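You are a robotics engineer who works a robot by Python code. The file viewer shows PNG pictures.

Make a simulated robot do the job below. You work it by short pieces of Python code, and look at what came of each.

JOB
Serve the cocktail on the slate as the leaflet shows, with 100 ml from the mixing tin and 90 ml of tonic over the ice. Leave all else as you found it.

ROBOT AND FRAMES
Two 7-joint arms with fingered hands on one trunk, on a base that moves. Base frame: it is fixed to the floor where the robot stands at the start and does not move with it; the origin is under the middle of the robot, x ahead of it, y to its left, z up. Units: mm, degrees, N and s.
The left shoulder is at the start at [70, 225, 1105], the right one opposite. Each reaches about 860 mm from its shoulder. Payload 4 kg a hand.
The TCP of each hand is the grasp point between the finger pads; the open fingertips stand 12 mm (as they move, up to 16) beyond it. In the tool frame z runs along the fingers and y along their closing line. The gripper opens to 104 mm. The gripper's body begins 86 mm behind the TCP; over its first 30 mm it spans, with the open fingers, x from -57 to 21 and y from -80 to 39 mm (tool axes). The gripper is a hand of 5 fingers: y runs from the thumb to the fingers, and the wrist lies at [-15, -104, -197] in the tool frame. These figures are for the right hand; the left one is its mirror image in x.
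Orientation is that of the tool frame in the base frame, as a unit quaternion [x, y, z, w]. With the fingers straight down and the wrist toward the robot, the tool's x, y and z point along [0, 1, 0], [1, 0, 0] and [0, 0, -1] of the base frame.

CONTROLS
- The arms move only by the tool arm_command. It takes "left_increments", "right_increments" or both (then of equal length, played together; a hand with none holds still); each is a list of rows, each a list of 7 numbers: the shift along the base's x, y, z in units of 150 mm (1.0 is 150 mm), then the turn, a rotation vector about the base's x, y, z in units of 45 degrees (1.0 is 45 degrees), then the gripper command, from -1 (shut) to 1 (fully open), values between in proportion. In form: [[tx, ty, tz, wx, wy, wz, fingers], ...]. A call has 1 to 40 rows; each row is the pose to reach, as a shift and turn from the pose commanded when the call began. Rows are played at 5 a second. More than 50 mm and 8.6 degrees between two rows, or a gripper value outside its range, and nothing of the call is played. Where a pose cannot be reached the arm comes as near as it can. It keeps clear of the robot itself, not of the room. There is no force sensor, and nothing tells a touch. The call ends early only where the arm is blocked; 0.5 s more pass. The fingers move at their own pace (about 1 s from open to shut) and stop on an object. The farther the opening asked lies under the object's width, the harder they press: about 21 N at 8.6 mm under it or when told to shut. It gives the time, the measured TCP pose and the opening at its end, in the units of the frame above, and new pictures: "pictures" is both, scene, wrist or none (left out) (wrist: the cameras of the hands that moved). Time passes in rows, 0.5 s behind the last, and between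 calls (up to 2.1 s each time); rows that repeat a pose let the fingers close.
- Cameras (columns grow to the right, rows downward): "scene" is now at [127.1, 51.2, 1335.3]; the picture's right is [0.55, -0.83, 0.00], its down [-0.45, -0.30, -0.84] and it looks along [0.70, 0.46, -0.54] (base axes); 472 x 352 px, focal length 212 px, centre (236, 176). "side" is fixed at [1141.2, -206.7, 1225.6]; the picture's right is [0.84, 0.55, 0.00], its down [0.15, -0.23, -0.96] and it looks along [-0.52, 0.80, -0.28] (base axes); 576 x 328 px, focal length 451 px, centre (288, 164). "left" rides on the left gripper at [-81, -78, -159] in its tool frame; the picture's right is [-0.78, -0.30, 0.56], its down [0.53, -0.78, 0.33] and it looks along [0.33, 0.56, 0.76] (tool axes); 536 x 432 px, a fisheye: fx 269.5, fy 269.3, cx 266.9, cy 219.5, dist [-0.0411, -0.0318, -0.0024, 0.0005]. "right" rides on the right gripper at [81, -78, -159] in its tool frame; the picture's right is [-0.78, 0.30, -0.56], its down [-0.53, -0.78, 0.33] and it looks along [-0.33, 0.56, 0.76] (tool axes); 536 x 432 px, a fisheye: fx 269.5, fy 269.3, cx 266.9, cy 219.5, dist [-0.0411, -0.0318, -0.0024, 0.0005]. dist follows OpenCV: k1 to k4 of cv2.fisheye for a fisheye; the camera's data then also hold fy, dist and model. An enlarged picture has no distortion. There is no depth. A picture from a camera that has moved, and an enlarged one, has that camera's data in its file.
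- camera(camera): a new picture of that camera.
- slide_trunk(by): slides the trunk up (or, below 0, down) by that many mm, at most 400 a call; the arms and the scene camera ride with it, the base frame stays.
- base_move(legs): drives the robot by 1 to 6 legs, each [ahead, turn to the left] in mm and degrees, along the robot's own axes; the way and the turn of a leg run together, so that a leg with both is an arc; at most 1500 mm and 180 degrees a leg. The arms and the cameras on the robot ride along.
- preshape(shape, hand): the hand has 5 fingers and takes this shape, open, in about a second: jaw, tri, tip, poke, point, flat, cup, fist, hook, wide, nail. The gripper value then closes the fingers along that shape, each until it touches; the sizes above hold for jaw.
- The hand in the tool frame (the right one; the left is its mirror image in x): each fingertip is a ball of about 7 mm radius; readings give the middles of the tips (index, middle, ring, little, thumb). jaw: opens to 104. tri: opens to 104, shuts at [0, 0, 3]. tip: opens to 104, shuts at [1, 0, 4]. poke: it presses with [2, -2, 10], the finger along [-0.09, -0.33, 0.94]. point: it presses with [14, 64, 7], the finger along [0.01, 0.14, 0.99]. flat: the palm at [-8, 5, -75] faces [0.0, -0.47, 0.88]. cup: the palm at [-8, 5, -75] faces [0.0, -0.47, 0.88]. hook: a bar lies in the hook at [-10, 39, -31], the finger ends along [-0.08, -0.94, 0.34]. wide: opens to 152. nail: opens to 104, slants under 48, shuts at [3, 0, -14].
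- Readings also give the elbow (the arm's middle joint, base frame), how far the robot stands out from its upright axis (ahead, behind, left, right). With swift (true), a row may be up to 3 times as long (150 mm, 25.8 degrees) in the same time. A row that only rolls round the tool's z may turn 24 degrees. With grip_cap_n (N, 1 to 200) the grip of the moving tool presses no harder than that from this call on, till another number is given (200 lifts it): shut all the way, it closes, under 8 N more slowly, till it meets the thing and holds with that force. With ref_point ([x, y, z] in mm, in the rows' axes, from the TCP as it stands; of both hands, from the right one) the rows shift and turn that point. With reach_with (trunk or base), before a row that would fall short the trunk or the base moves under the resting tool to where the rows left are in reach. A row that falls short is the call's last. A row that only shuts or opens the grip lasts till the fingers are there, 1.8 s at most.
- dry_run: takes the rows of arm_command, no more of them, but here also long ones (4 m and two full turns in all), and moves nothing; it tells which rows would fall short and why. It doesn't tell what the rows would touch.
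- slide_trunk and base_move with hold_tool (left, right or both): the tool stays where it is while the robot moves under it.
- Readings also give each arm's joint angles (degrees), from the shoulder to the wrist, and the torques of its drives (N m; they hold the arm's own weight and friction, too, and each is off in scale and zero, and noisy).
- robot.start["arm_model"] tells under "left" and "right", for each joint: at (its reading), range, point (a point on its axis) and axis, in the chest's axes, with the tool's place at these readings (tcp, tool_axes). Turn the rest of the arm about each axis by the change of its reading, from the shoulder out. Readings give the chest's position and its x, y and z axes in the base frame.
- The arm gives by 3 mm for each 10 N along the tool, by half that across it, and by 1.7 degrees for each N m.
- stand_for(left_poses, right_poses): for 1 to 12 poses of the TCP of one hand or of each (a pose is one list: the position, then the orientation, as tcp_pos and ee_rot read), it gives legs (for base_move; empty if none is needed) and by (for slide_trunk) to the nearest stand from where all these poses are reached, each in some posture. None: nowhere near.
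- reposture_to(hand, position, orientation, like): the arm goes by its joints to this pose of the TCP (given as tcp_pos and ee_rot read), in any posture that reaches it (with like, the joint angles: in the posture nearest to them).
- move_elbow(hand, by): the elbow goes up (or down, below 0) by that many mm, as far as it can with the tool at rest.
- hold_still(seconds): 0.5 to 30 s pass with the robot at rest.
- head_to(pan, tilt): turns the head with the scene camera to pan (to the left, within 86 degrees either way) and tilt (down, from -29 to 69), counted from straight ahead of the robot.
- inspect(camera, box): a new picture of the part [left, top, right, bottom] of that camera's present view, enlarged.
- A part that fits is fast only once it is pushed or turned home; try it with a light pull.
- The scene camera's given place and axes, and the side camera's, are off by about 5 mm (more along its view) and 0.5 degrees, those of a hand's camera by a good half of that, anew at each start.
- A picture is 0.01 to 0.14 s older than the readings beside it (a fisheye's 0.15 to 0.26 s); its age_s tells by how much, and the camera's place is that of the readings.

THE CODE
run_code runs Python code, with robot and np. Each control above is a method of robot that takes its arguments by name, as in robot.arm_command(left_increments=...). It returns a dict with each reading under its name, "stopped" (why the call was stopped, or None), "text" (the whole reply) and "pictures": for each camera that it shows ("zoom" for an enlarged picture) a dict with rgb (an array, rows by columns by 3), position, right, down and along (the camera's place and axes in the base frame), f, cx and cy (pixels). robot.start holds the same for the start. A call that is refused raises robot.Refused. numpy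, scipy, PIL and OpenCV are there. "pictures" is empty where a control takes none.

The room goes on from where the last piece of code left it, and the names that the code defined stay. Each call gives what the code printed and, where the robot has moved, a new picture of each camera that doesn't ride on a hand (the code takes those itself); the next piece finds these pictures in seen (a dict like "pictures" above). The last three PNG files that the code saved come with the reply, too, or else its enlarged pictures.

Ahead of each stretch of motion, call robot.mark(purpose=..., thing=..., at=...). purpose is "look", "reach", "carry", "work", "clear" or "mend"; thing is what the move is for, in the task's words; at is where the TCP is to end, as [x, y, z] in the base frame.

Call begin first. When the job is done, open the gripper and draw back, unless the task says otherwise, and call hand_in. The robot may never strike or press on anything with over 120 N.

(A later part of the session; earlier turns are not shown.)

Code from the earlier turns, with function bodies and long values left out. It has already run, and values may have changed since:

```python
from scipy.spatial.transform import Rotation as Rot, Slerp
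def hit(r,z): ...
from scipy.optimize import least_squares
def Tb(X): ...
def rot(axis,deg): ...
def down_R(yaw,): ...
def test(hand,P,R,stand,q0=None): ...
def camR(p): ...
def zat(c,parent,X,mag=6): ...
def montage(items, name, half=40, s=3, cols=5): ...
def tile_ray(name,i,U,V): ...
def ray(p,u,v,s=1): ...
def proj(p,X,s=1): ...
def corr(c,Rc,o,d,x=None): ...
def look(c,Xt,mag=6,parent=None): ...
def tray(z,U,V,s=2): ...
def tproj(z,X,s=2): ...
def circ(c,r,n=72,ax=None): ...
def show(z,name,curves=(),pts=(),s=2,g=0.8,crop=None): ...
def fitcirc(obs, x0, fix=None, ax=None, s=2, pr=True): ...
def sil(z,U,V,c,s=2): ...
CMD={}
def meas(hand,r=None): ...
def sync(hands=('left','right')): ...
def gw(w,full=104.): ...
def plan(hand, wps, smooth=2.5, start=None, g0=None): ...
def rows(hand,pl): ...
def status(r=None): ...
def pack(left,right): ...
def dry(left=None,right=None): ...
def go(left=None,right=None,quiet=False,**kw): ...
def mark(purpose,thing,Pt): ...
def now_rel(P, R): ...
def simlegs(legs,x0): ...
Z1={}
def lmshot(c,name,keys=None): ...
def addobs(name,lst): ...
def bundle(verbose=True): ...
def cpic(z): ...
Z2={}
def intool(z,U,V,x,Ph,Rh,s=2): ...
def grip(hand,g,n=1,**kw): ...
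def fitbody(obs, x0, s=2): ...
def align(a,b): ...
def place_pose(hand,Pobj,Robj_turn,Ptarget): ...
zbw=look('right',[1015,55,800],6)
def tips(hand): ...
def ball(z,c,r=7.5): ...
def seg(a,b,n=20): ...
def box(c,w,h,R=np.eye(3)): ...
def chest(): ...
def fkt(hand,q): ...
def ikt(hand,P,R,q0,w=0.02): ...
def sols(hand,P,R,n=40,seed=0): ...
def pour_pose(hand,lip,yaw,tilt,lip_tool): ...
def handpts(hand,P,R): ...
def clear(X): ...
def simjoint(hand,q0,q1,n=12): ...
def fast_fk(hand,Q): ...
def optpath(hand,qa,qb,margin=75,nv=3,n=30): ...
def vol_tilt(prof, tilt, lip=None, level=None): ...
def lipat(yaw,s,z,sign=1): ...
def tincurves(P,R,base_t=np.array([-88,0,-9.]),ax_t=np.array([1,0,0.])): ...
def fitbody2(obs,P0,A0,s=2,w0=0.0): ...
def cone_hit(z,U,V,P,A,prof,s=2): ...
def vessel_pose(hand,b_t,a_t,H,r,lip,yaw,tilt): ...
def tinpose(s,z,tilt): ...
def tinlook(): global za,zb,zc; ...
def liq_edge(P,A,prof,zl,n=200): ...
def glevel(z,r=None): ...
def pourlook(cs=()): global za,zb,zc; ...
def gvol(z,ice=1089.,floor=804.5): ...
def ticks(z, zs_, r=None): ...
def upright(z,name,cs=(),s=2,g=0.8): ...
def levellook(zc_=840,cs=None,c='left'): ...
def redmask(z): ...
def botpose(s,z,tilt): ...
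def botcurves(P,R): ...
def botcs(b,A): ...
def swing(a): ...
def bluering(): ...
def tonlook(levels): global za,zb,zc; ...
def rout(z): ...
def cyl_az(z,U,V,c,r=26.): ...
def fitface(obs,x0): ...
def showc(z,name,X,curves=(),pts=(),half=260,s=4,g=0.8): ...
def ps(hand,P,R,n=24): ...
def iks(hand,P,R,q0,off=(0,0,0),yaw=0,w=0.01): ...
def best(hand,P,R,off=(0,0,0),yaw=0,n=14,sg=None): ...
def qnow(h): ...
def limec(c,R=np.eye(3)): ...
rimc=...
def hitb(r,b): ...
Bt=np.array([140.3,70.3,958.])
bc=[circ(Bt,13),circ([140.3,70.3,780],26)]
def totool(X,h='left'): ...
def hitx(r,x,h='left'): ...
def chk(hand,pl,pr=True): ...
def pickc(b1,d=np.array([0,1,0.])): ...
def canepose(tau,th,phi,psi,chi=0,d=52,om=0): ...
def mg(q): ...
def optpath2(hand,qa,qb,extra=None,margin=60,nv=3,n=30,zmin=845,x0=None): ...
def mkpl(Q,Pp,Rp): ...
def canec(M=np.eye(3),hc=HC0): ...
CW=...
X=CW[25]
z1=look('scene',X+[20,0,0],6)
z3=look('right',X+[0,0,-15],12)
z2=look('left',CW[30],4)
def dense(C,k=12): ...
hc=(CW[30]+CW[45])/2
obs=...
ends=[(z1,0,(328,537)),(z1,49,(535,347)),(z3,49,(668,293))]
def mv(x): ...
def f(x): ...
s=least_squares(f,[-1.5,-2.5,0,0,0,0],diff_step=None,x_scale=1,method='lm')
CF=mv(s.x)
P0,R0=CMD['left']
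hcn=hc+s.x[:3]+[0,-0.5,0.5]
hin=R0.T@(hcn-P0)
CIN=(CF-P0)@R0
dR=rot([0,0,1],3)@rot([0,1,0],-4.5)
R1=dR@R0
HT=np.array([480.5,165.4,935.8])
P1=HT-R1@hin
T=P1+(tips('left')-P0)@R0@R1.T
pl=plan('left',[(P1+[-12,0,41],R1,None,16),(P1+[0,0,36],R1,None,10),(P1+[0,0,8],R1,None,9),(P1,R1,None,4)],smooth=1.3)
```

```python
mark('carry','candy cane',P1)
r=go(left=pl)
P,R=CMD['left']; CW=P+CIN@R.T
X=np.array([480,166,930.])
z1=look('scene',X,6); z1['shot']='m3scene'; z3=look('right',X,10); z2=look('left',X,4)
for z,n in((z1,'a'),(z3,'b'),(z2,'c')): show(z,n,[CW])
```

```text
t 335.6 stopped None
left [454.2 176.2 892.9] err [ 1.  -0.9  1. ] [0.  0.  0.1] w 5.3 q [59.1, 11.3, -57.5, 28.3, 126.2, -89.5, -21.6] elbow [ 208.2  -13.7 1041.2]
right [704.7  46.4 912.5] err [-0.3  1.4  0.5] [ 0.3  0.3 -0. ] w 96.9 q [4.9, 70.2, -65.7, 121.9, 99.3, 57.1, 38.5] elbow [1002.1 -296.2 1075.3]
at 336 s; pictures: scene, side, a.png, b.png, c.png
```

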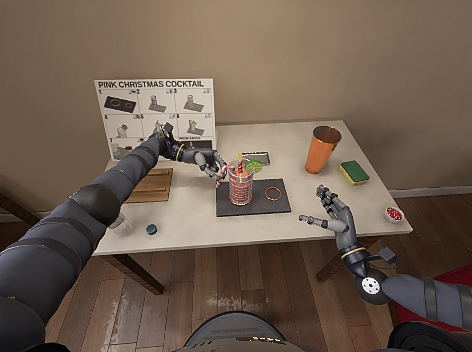

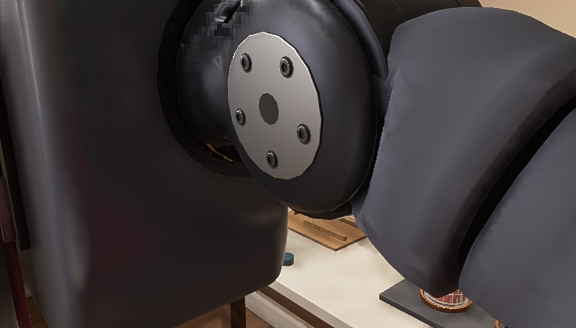

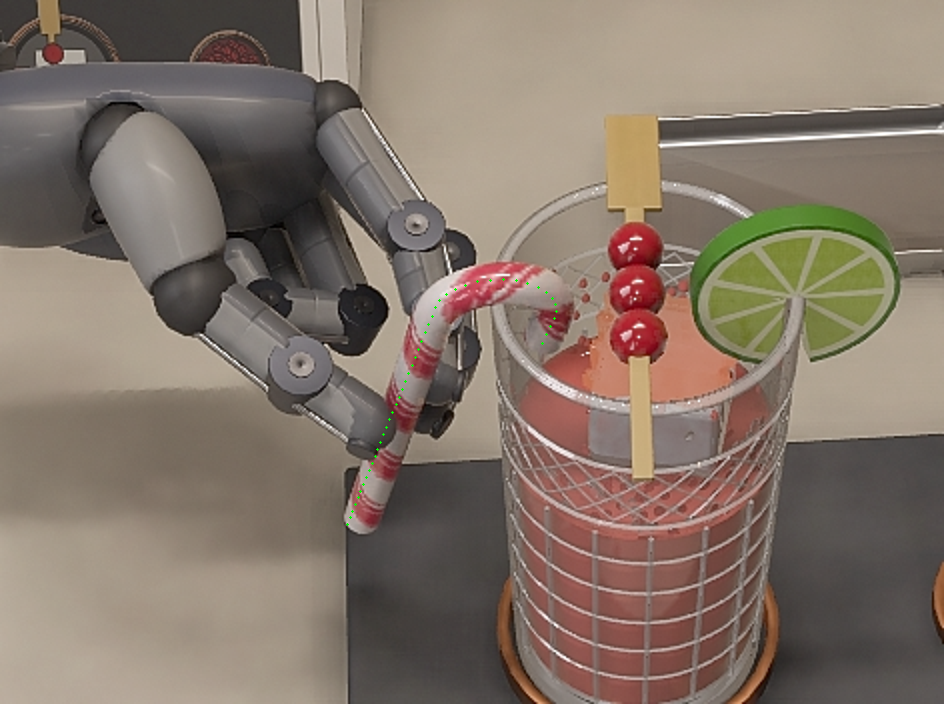

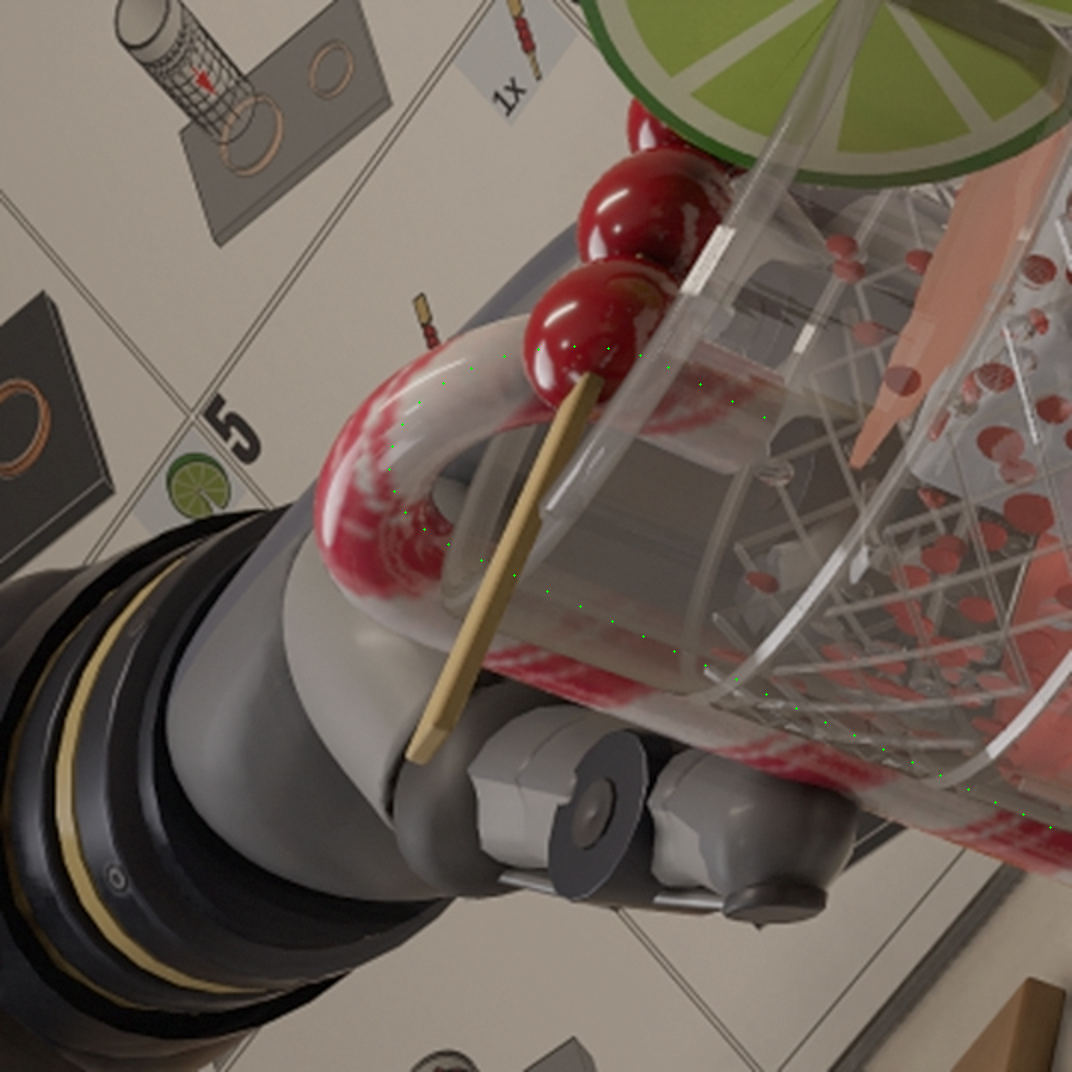

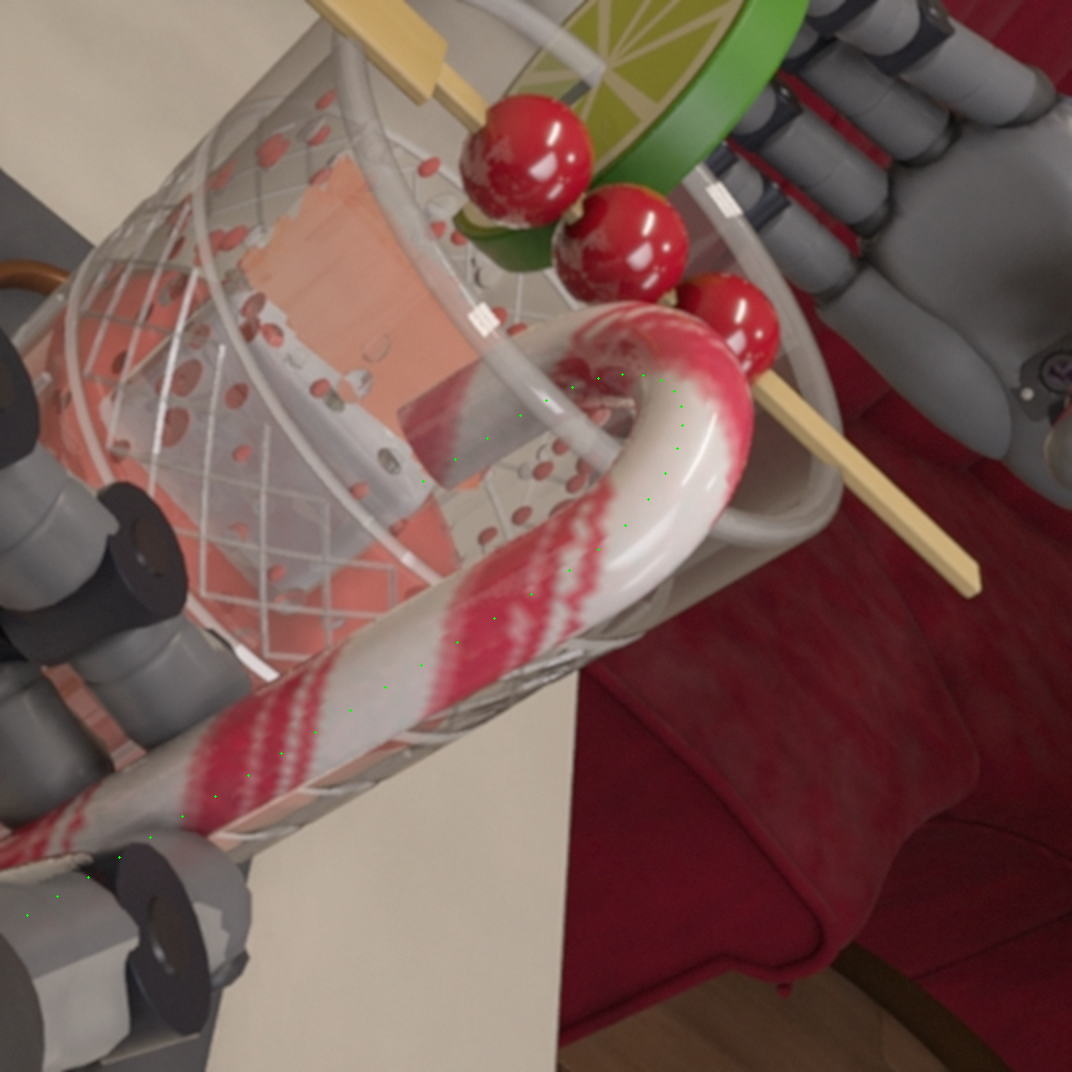

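```python
P0,R0=CMD['left']
hcw=P0+R0@hin
R1=rot([1,0,0],-3)@R0
P1=hcw+[-0.5,-0.6,-3.3]-R1@hin
mark('carry','candy cane',P1)
r=go(left=plan('left',[(P1,R1,None,3,2)],smooth=0.8))
X=np.array([480,166,930.])
z3=look('right',X,10); show(z3,'b')
z1=look('scene',X,6); z1['shot']='m3scene'; show(z1,'a')
P2=P1+[-3,26,5]; R2=rot([0,0,1],8)@R1
P3=P1+[-30,48,25]; R3=rot([0,0,1],18)@R1
plw=plan('left',[(P2,R2,gw(19),10),(P3,R3,gw(26),20)],smooth=1.0,g0=gw(18))
for P,R,g in plw: print(P,P+R@[-9,17,4],P+R@[-9,37,-33],P+R@[0,-17,3])
d=dry(left=plw)
```

```text
t 337.3 stopped None
left [451.3 172.9 889. ] err [-1.5 -1.3  0.9] [-0.1 -0.2  0.1] w 5.3 q [59.4, 9.6, -57.4, 23.8, 126.6, -91.9, -21.3] elbow [ 219.3  -10.6 1041.2]
right [704.7  46.4 912.6] err [-0.3  1.4  0.6] [ 0.3  0.3 -0. ] w 96.9 q [4.9, 70.2, -65.7, 121.9, 99.3, 57.1, 38.5] elbow [1002.1 -296.2 1075.3]
[452.2 178.7 888.9] [470.4 184.  894.3] [466.8 225.4 900.8] [440.1 166.5 890.4]
[451.2 187.8 890.7] [469.  194.1 896.1] [463.4 235.2 902.6] [439.6 175.1 892.2]
[449.8 197.1 892.6] [467.3 204.2 898. ] [459.7 245.  904.5] [439.  183.8 894.1]
[441.4 207.  899.2] [458.4 215.3 904.6] [447.9 255.6 911.1] [431.5 193.  900.7]
[428.8 217.3 908.6] [445. 227. 914.] [431.3 266.2 920.5] [420.1 202.5 910.1]
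[422.7 222.3 913.1] [438.6 232.6 918.5] [423.3 271.2 925. ] [414.6 207.1 914.6]
every row is in reach
left fingertips at the last pose, as now bent (base frame): [[935.0, 577.0, 921.0], [930.0, 580.0, 903.0], [878.0, 629.0, 906.0], [871.0, 635.0, 897.0], [916.0, 568.0, 915.0]]
at 339 s; pictures: scene, side, b.png, a.png
```

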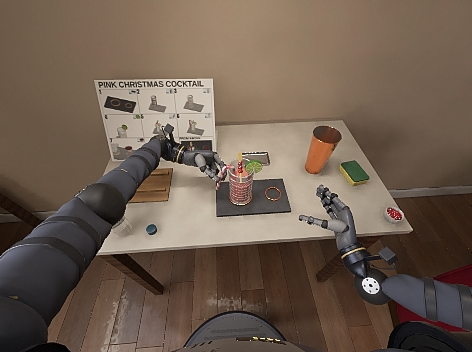

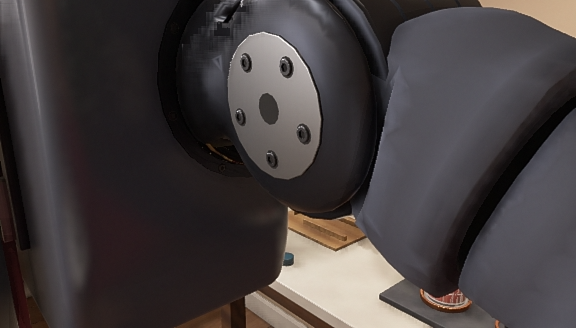

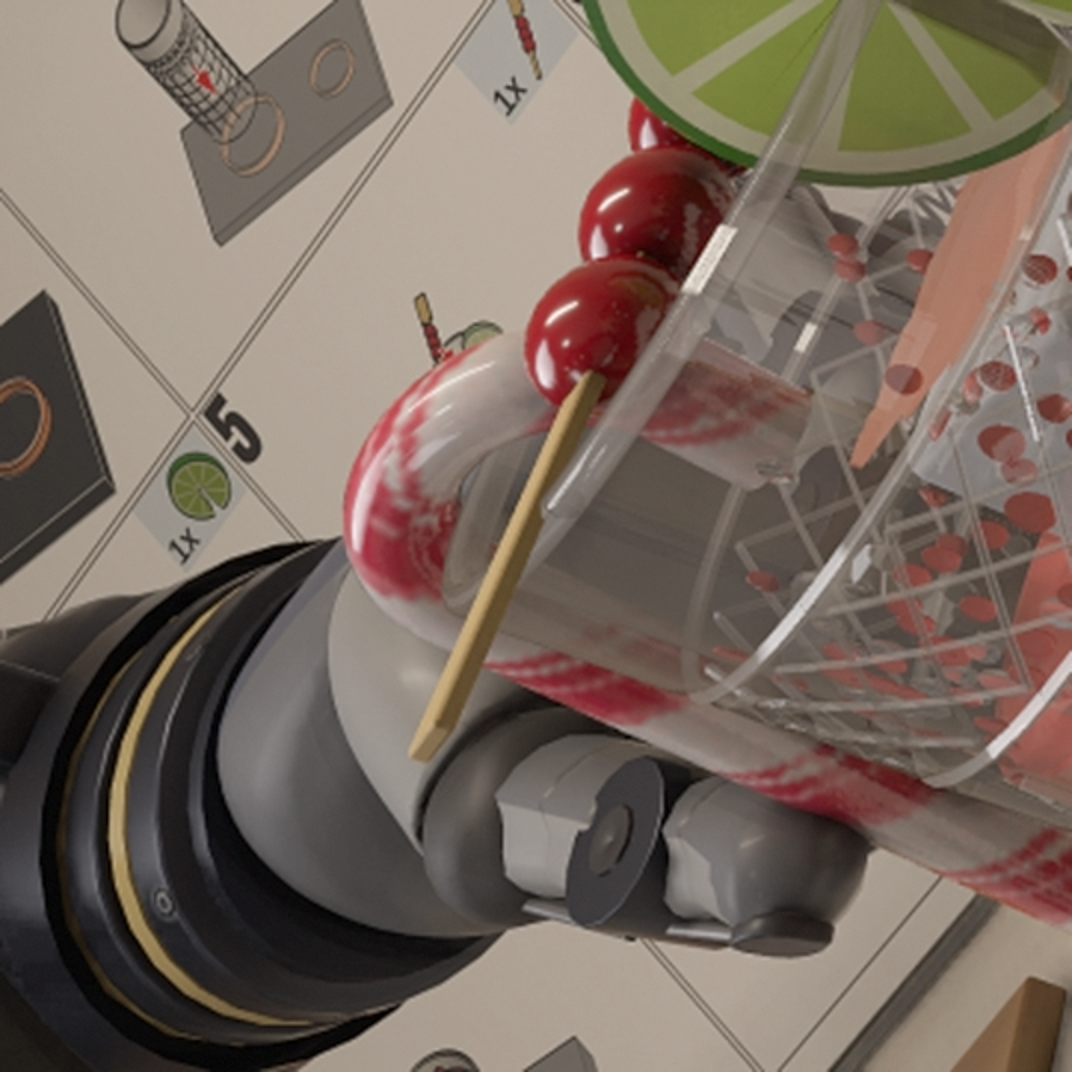

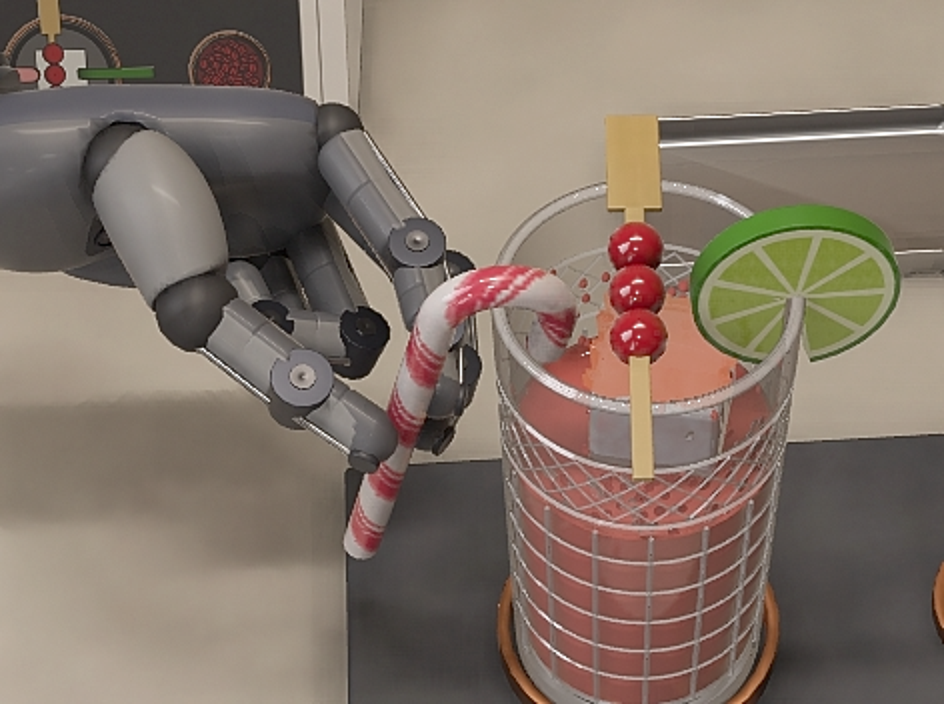

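```python
mark('clear','candy cane',P3)
r=go(left=[(P1,R1,gw(17.5))]+plw)
X=np.array([485,166,915.])
z1=look('scene',X,5); z1['shot']='m3scene'; z3=look('right',X,5); z2=look('left',X,3)
for z,n in((z1,'a'),(z3,'b'),(z2,'c')): show(z,n)
```

```text
t 341.5 stopped None
left [422.  219.8 913.9] err [-0.8 -2.4  0.8] [-0.1  0.1 -0.1] w 25.2 q [55.8, 22.5, -56.1, 43.4, 131.3, -73.7, -9.0] elbow [ 139.5  -33.7 1031.4]
right [704.8  46.5 912.5] err [-0.2  1.5  0.5] [ 0.3  0.3 -0. ] w 96.9 q [5.0, 70.7, -65.5, 122.6, 99.8, 57.1, 38.2] elbow [1004.4 -295.  1068.8]
at 342 s; pictures: scene, side, a.png, b.png, c.png
```

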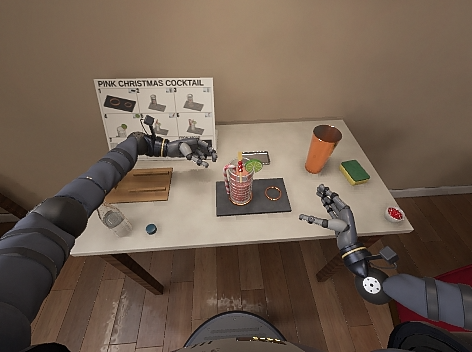

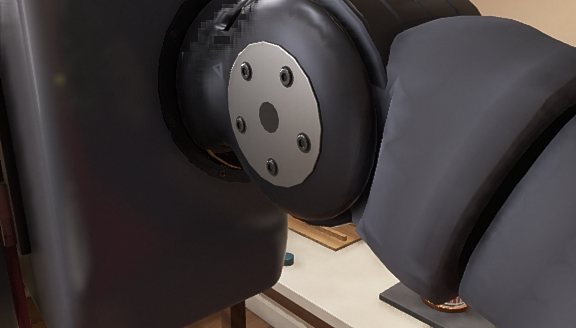

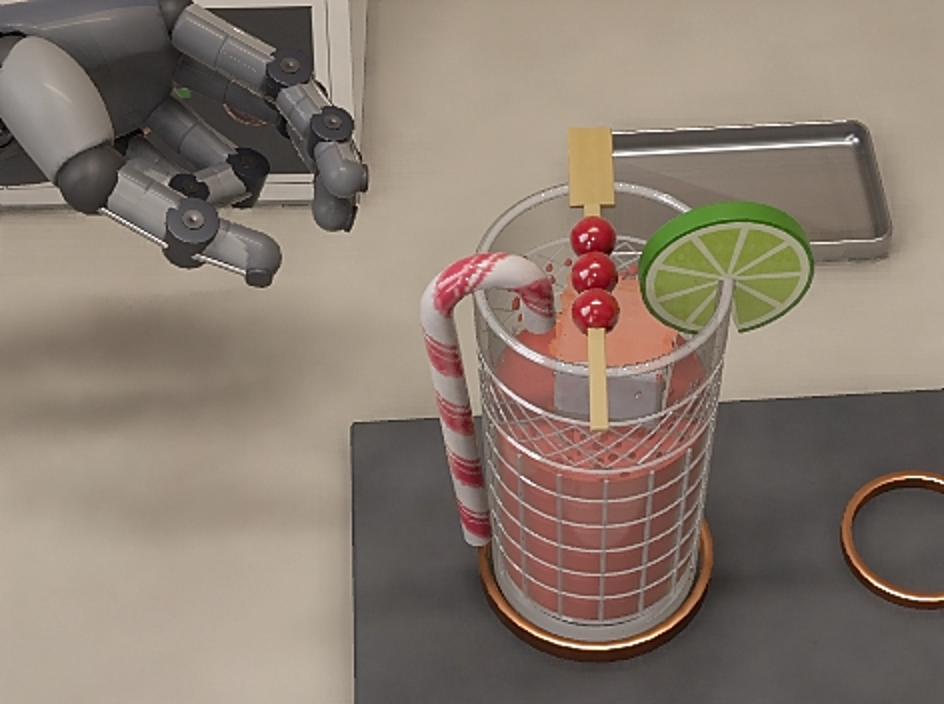

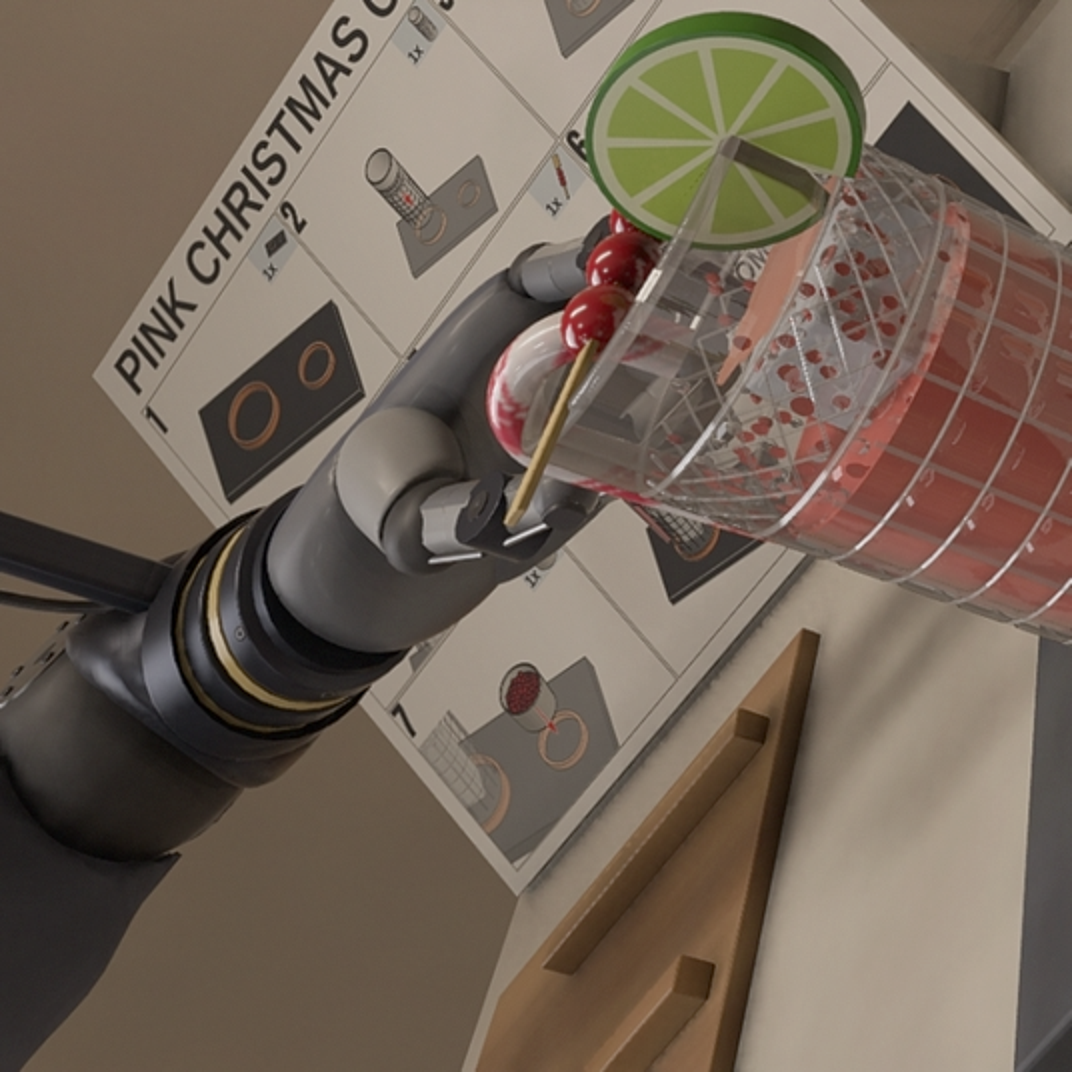

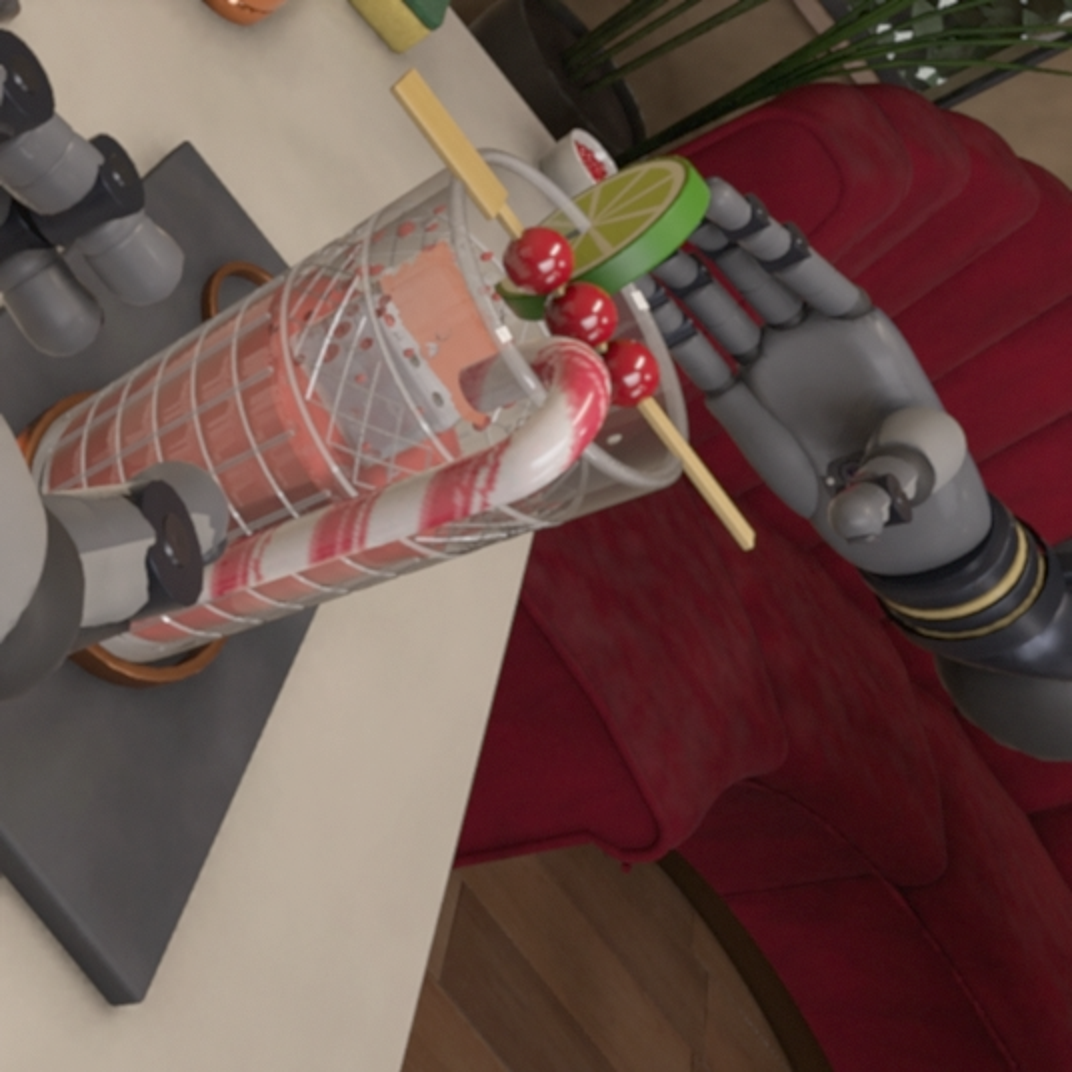

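```python
BW=np.array([1015,55,800.])
zb1=look('scene',BW,6); zb1['shot']='m3scene'; show(zb1,'a')
print(type(Z1['bowl']), [k for k in Z2], Z1['bowl'].get('cam'),Z1['bowl'].get('shot'),zbw.get('cam'),zbw.get('shot'))
zb2=look('left',BW,10); show(zb2,'b')
show(Z2['bowl','scene'],'c')
for z in (zb1,zb2,Z2['bowl','scene'],Z1['bowl'],zbw): print(Tb(z['position']),z['f'])
```

```text
<class 'dict'> [('glass', 'scene'), ('glass', 'right'), ('ring', 'scene'), ('ring', 'right'), ('tin', 'scene'), ('tin', 'right'), ('bowl', 'scene'), ('bowl', 'right'), ('board', 'scene'), ('board', 'right'), ('ice', 'scene'), ('ice', 'right')] scene None right m2right
[ 477.1 -244.6 1400. ] 1265.7
[ 278.2  253.6 1041.3] 1999.5
[ 477.  -244.7 1409.6] 1265.7
[-205.2 -497.6 1435.6] 1267.5
[ 617.3  -43.  1232.6] 1079.6
at 345 s; pictures: a.png, b.png, c.png
```

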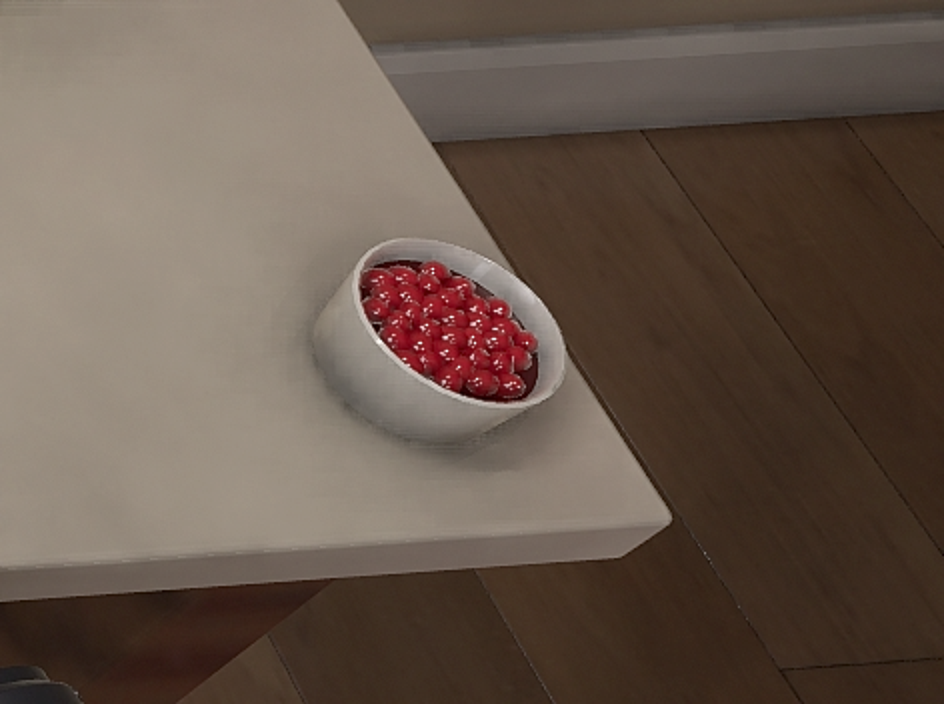

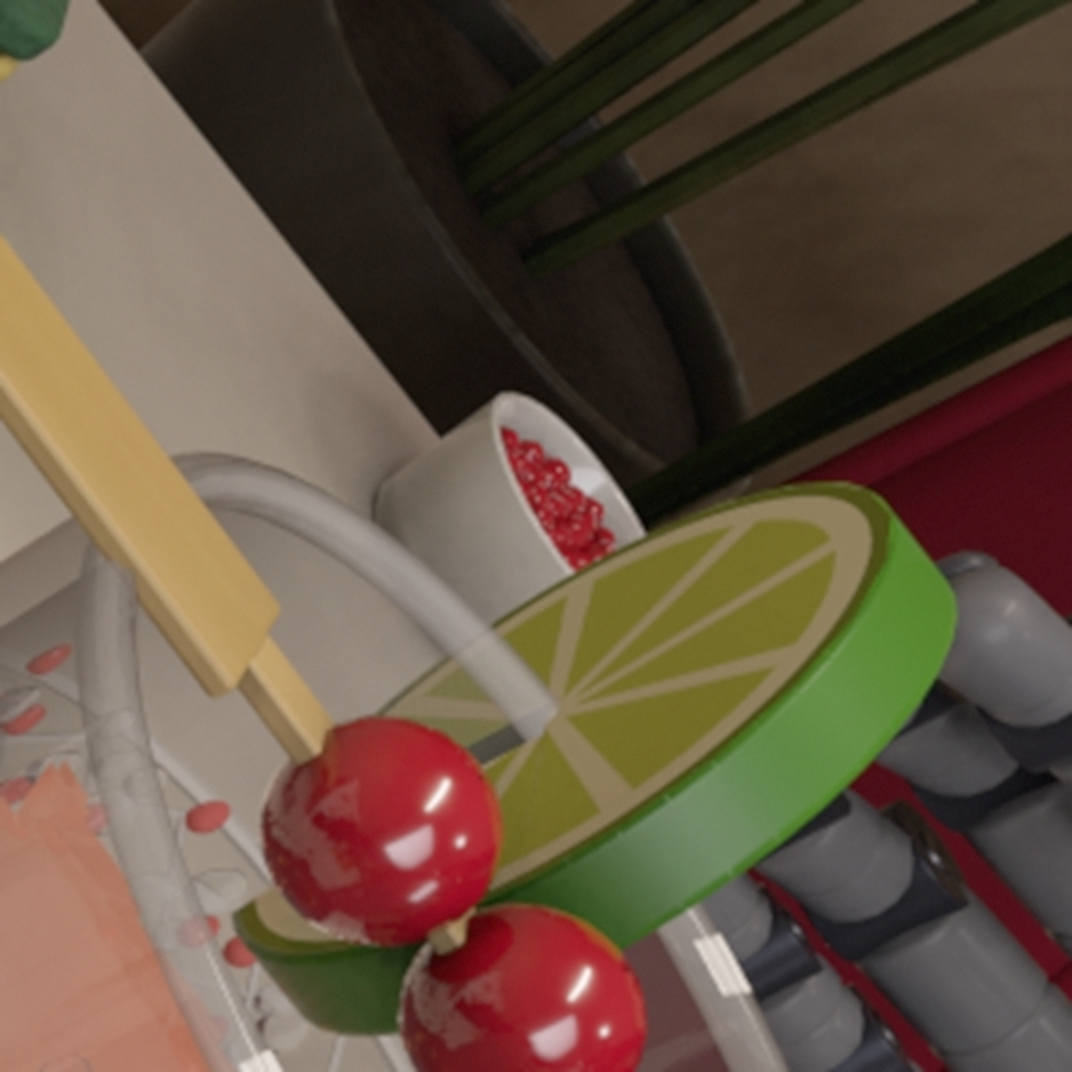

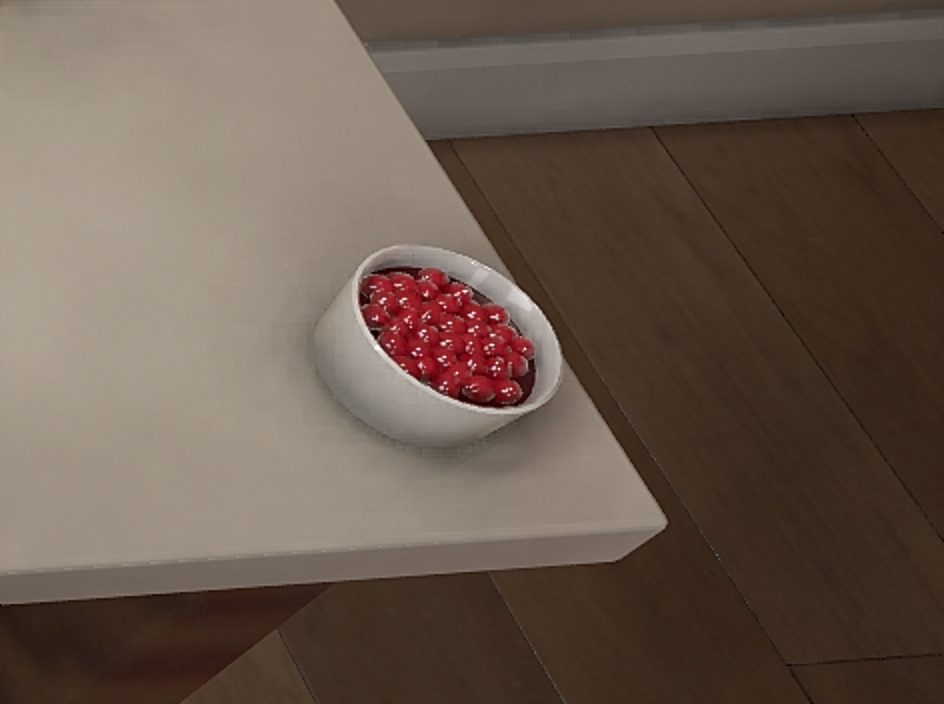

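```python
show(zbw,'a')
top=[(zb1,[(352,280),(362,252),(400,237),(450,243),(500,266),(545,305),(566,355),(555,395),(510,411),(460,402),(410,376),(370,333)]),
     (zb2,[(505,392),(540,405),(590,450),(625,497),(643,530),(494,420),(510,475),(545,540),(570,572)])]
xt=fitcirc(top,[1015,55,808,24])
xb=fitcirc([(zb1,[(314,340),(322,370),(350,405),(395,433),(435,442),(470,437)]),(zb2,[(378,495),(376,515)])],[xt[0],xt[1],780.5,21],fix=[0,1,2])
cv=[circ(xt[:3],xt[3]),circ(xb[:3],xb[3])]
show(zb1,'b',cv); show(zbw,'a',cv); show(zb2,'c',cv)
```

```text
[1006.1   52.1  808.8   26.4] rms px 1.9
[1006.1   52.1  780.5   21.9] rms px 2.6
at 345 s; pictures: b.png, a.png, c.png
```

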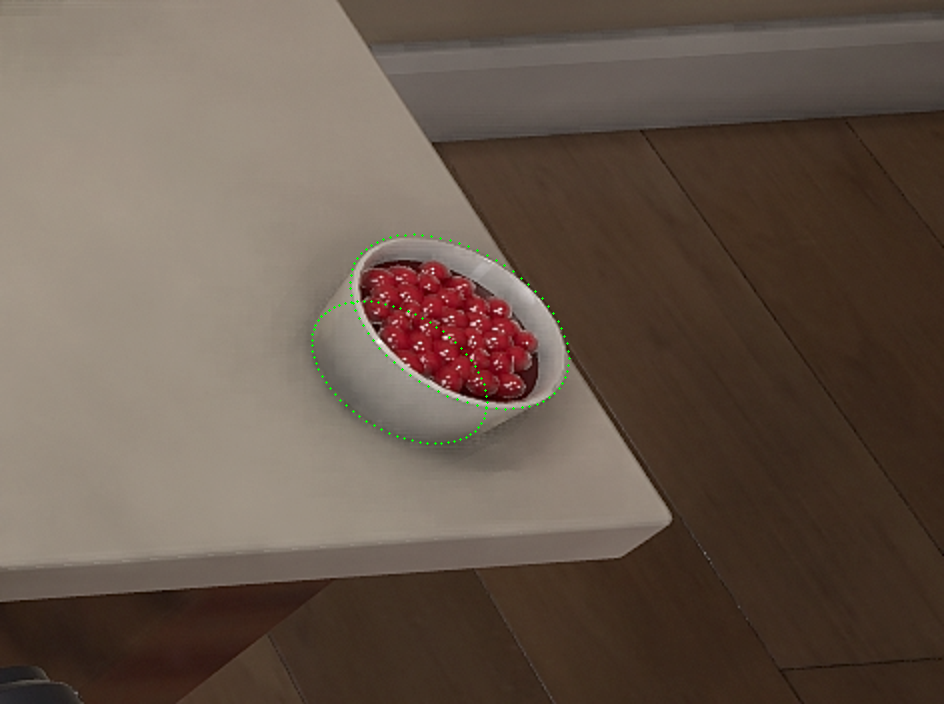

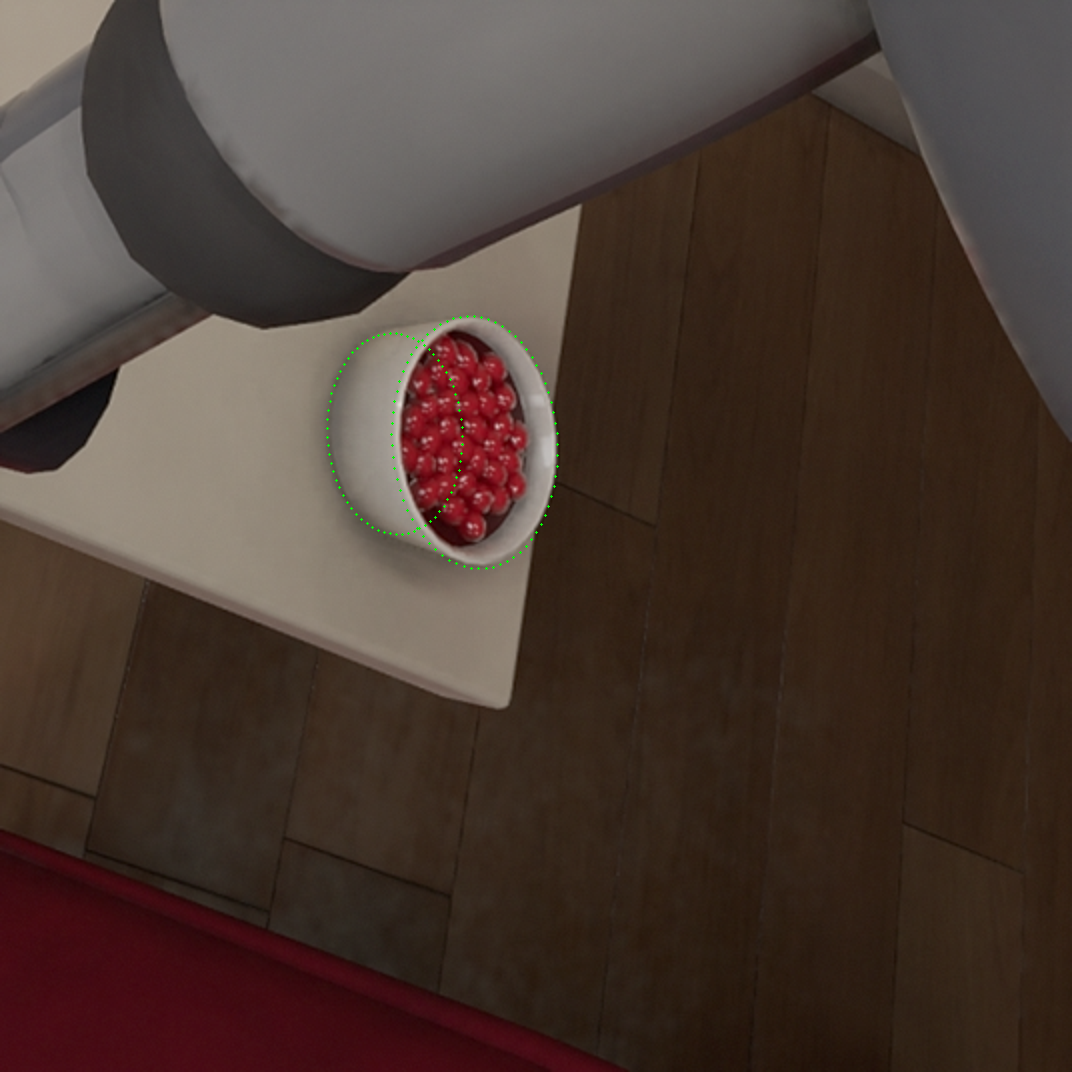

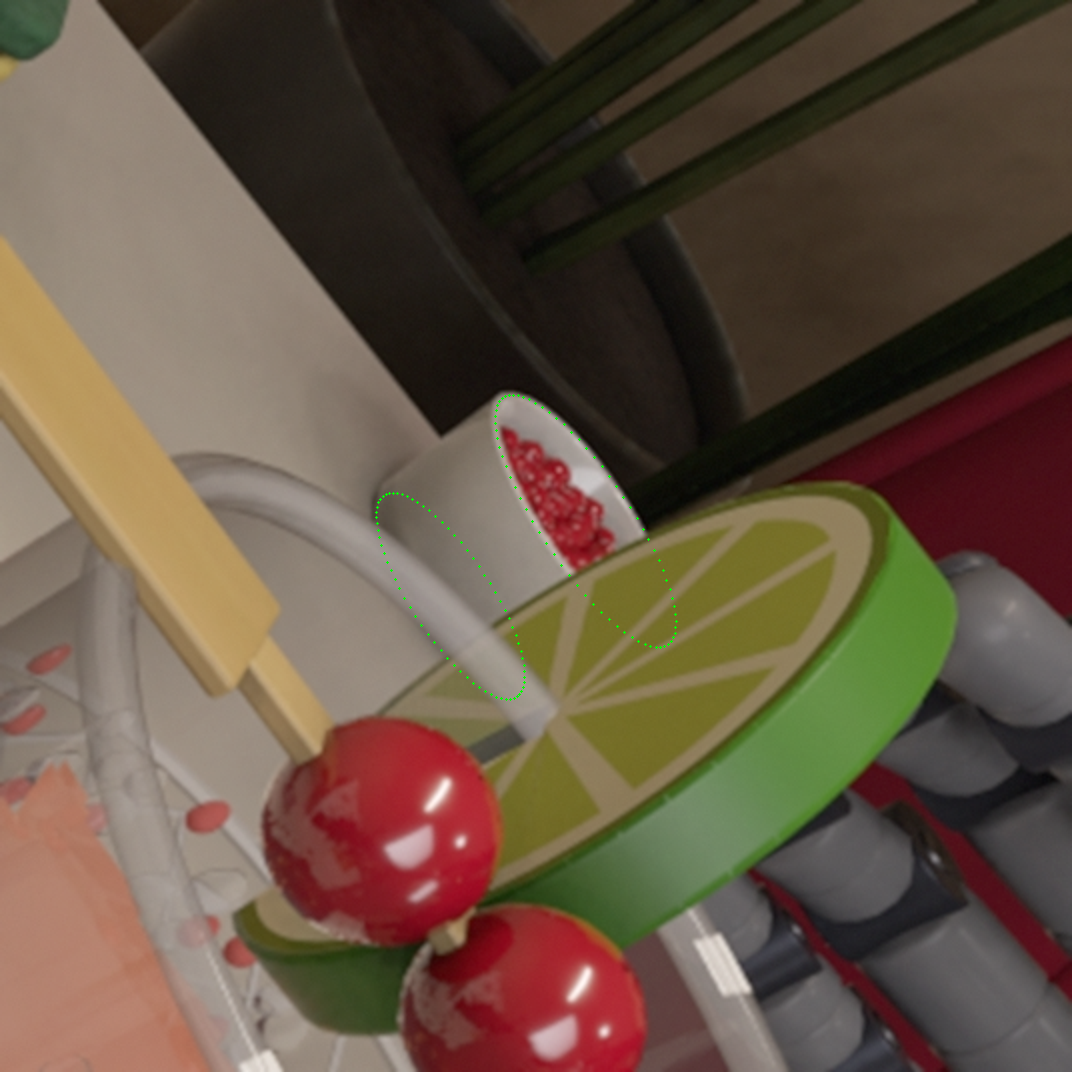

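```python
BWC=np.array([1006.1,52.3,779.5])
zr=look('scene',[632,162,800],6); zr['shot']='m3scene'
show(zr,'a',[circ([632.5,161.7,798],23.6),circ([632.5,161.7,798],29.6)])
for yaw in(-20,0,20): print(yaw,best('right',BWC+[0,0,25],down_R(yaw),sg=-1))
for yaw in(30,45): print(yaw,best('right',[632.5,161.7,817],down_R(yaw),sg=-1))
for q in ([30,50,-55,100,120,-20,0],[25,45,-55,105,125,-30,-5],[20,45,-55,110,120,-15,0],[30,45,-65,105,130,-25,-10]):
    P,R,pts=fkt('left',np.array(q,float)); c=P+R@[-81,-78,-159]; v=np.array([632,162,800])-c; v/=np.linalg.norm(v)
    print(q,P,'wrist',pts[5],'elbow',pts[3],'z',R[:,2],'cam',c,'ang',np.degrees(np.arccos(v@R@[0.33,0.56,0.76])),R.T@v)
```

```text
-20 (np.float64(41.291385316251365), array([-24.6,  63.8,  11.5, 102.7,  43.2, -48.8,  34.2]))
0 (np.float64(47.3447259898431), array([ 30.9,  90.7, -67.5,  96.7,  73. , -17.2,  17.3]))
20 (np.float64(44.473096464798516), array([ -5.3,  87.6, -27.6,  88.3, 119.5, -25.5, -46.5]))
30 (np.float64(40.4171742250964), array([ 26.1,  32.4, -34.6, 103.6,  37.7, -68.6,   6.9]))
45 (np.float64(44.89503532672485), array([ 31.8,  37. , -40.4,  99.1,  53.4, -63.6,  -9. ]))
[30, 50, -55, 100, 120, -20, 0] [406.8 130.7 887.4] wrist [201.8  63.2 946.4] elbow [   8.2 -172.  1006.8] z [ 0.9 -0.2 -0.4] cam [ 278.9   67.6 1020. ] ang 17.316833644219074 [0.2 0.3 0.9]
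[25, 45, -55, 105, 125, -30, -5] [473.6  32.2 897.7] wrist [252.4  29.3 931.3] elbow [  28.5 -180.8  978.4] z [ 0.9 -0.4 -0.3] cam [ 318.3   20.4 1014.7] ang 8.937378645762774 [0.4 0.6 0.6]
[20, 45, -55, 110, 120, -15, 0] [484.   40.2 899.3] wrist [266.5  -6.4 923.4] elbow [  28.1 -200.2  969.3] z [ 0.9 -0.3 -0.2] cam [ 329.    -1.1 1009.7] ang 4.759244625906247 [0.4 0.6 0.7]
[30, 45, -65, 105, 130, -25, -10] [492.7  14.7 881.9] wrist [272.2  18.2 919.1] elbow [  30.1 -164.3  986.6] z [ 0.8 -0.5 -0.3] cam [ 339.2    7.5 1001.4] ang 13.026148214604534 [0.4 0.7 0.6]
at 347 s; pictures: a.png
```

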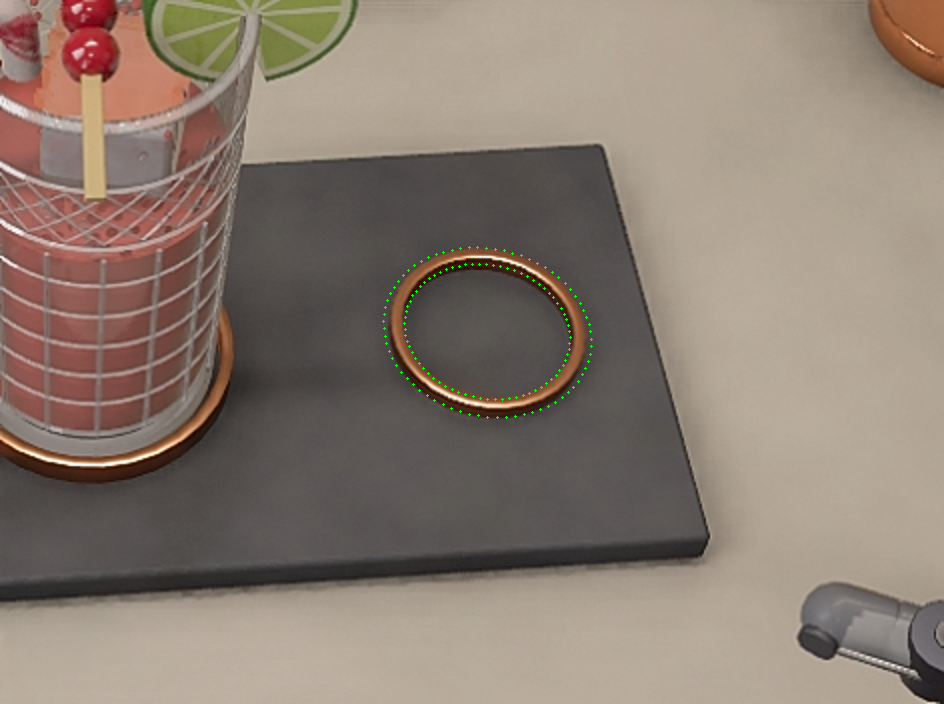

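```python
z3=look('right',Bt+[0,0,0],4); show(z3,'a',bc)
z1=look('scene',Bt-[0,0,80],4); z1['shot']='m3scene'; show(z1,'b',bc)
P,R,pts=fkt('left',qnow('left')); print(pts[3],pts[5])
```

```text
[ 142.4  -33.3 1029.8] [209.3 262.3 961.7]
at 349 s; pictures: a.png, b.png
```

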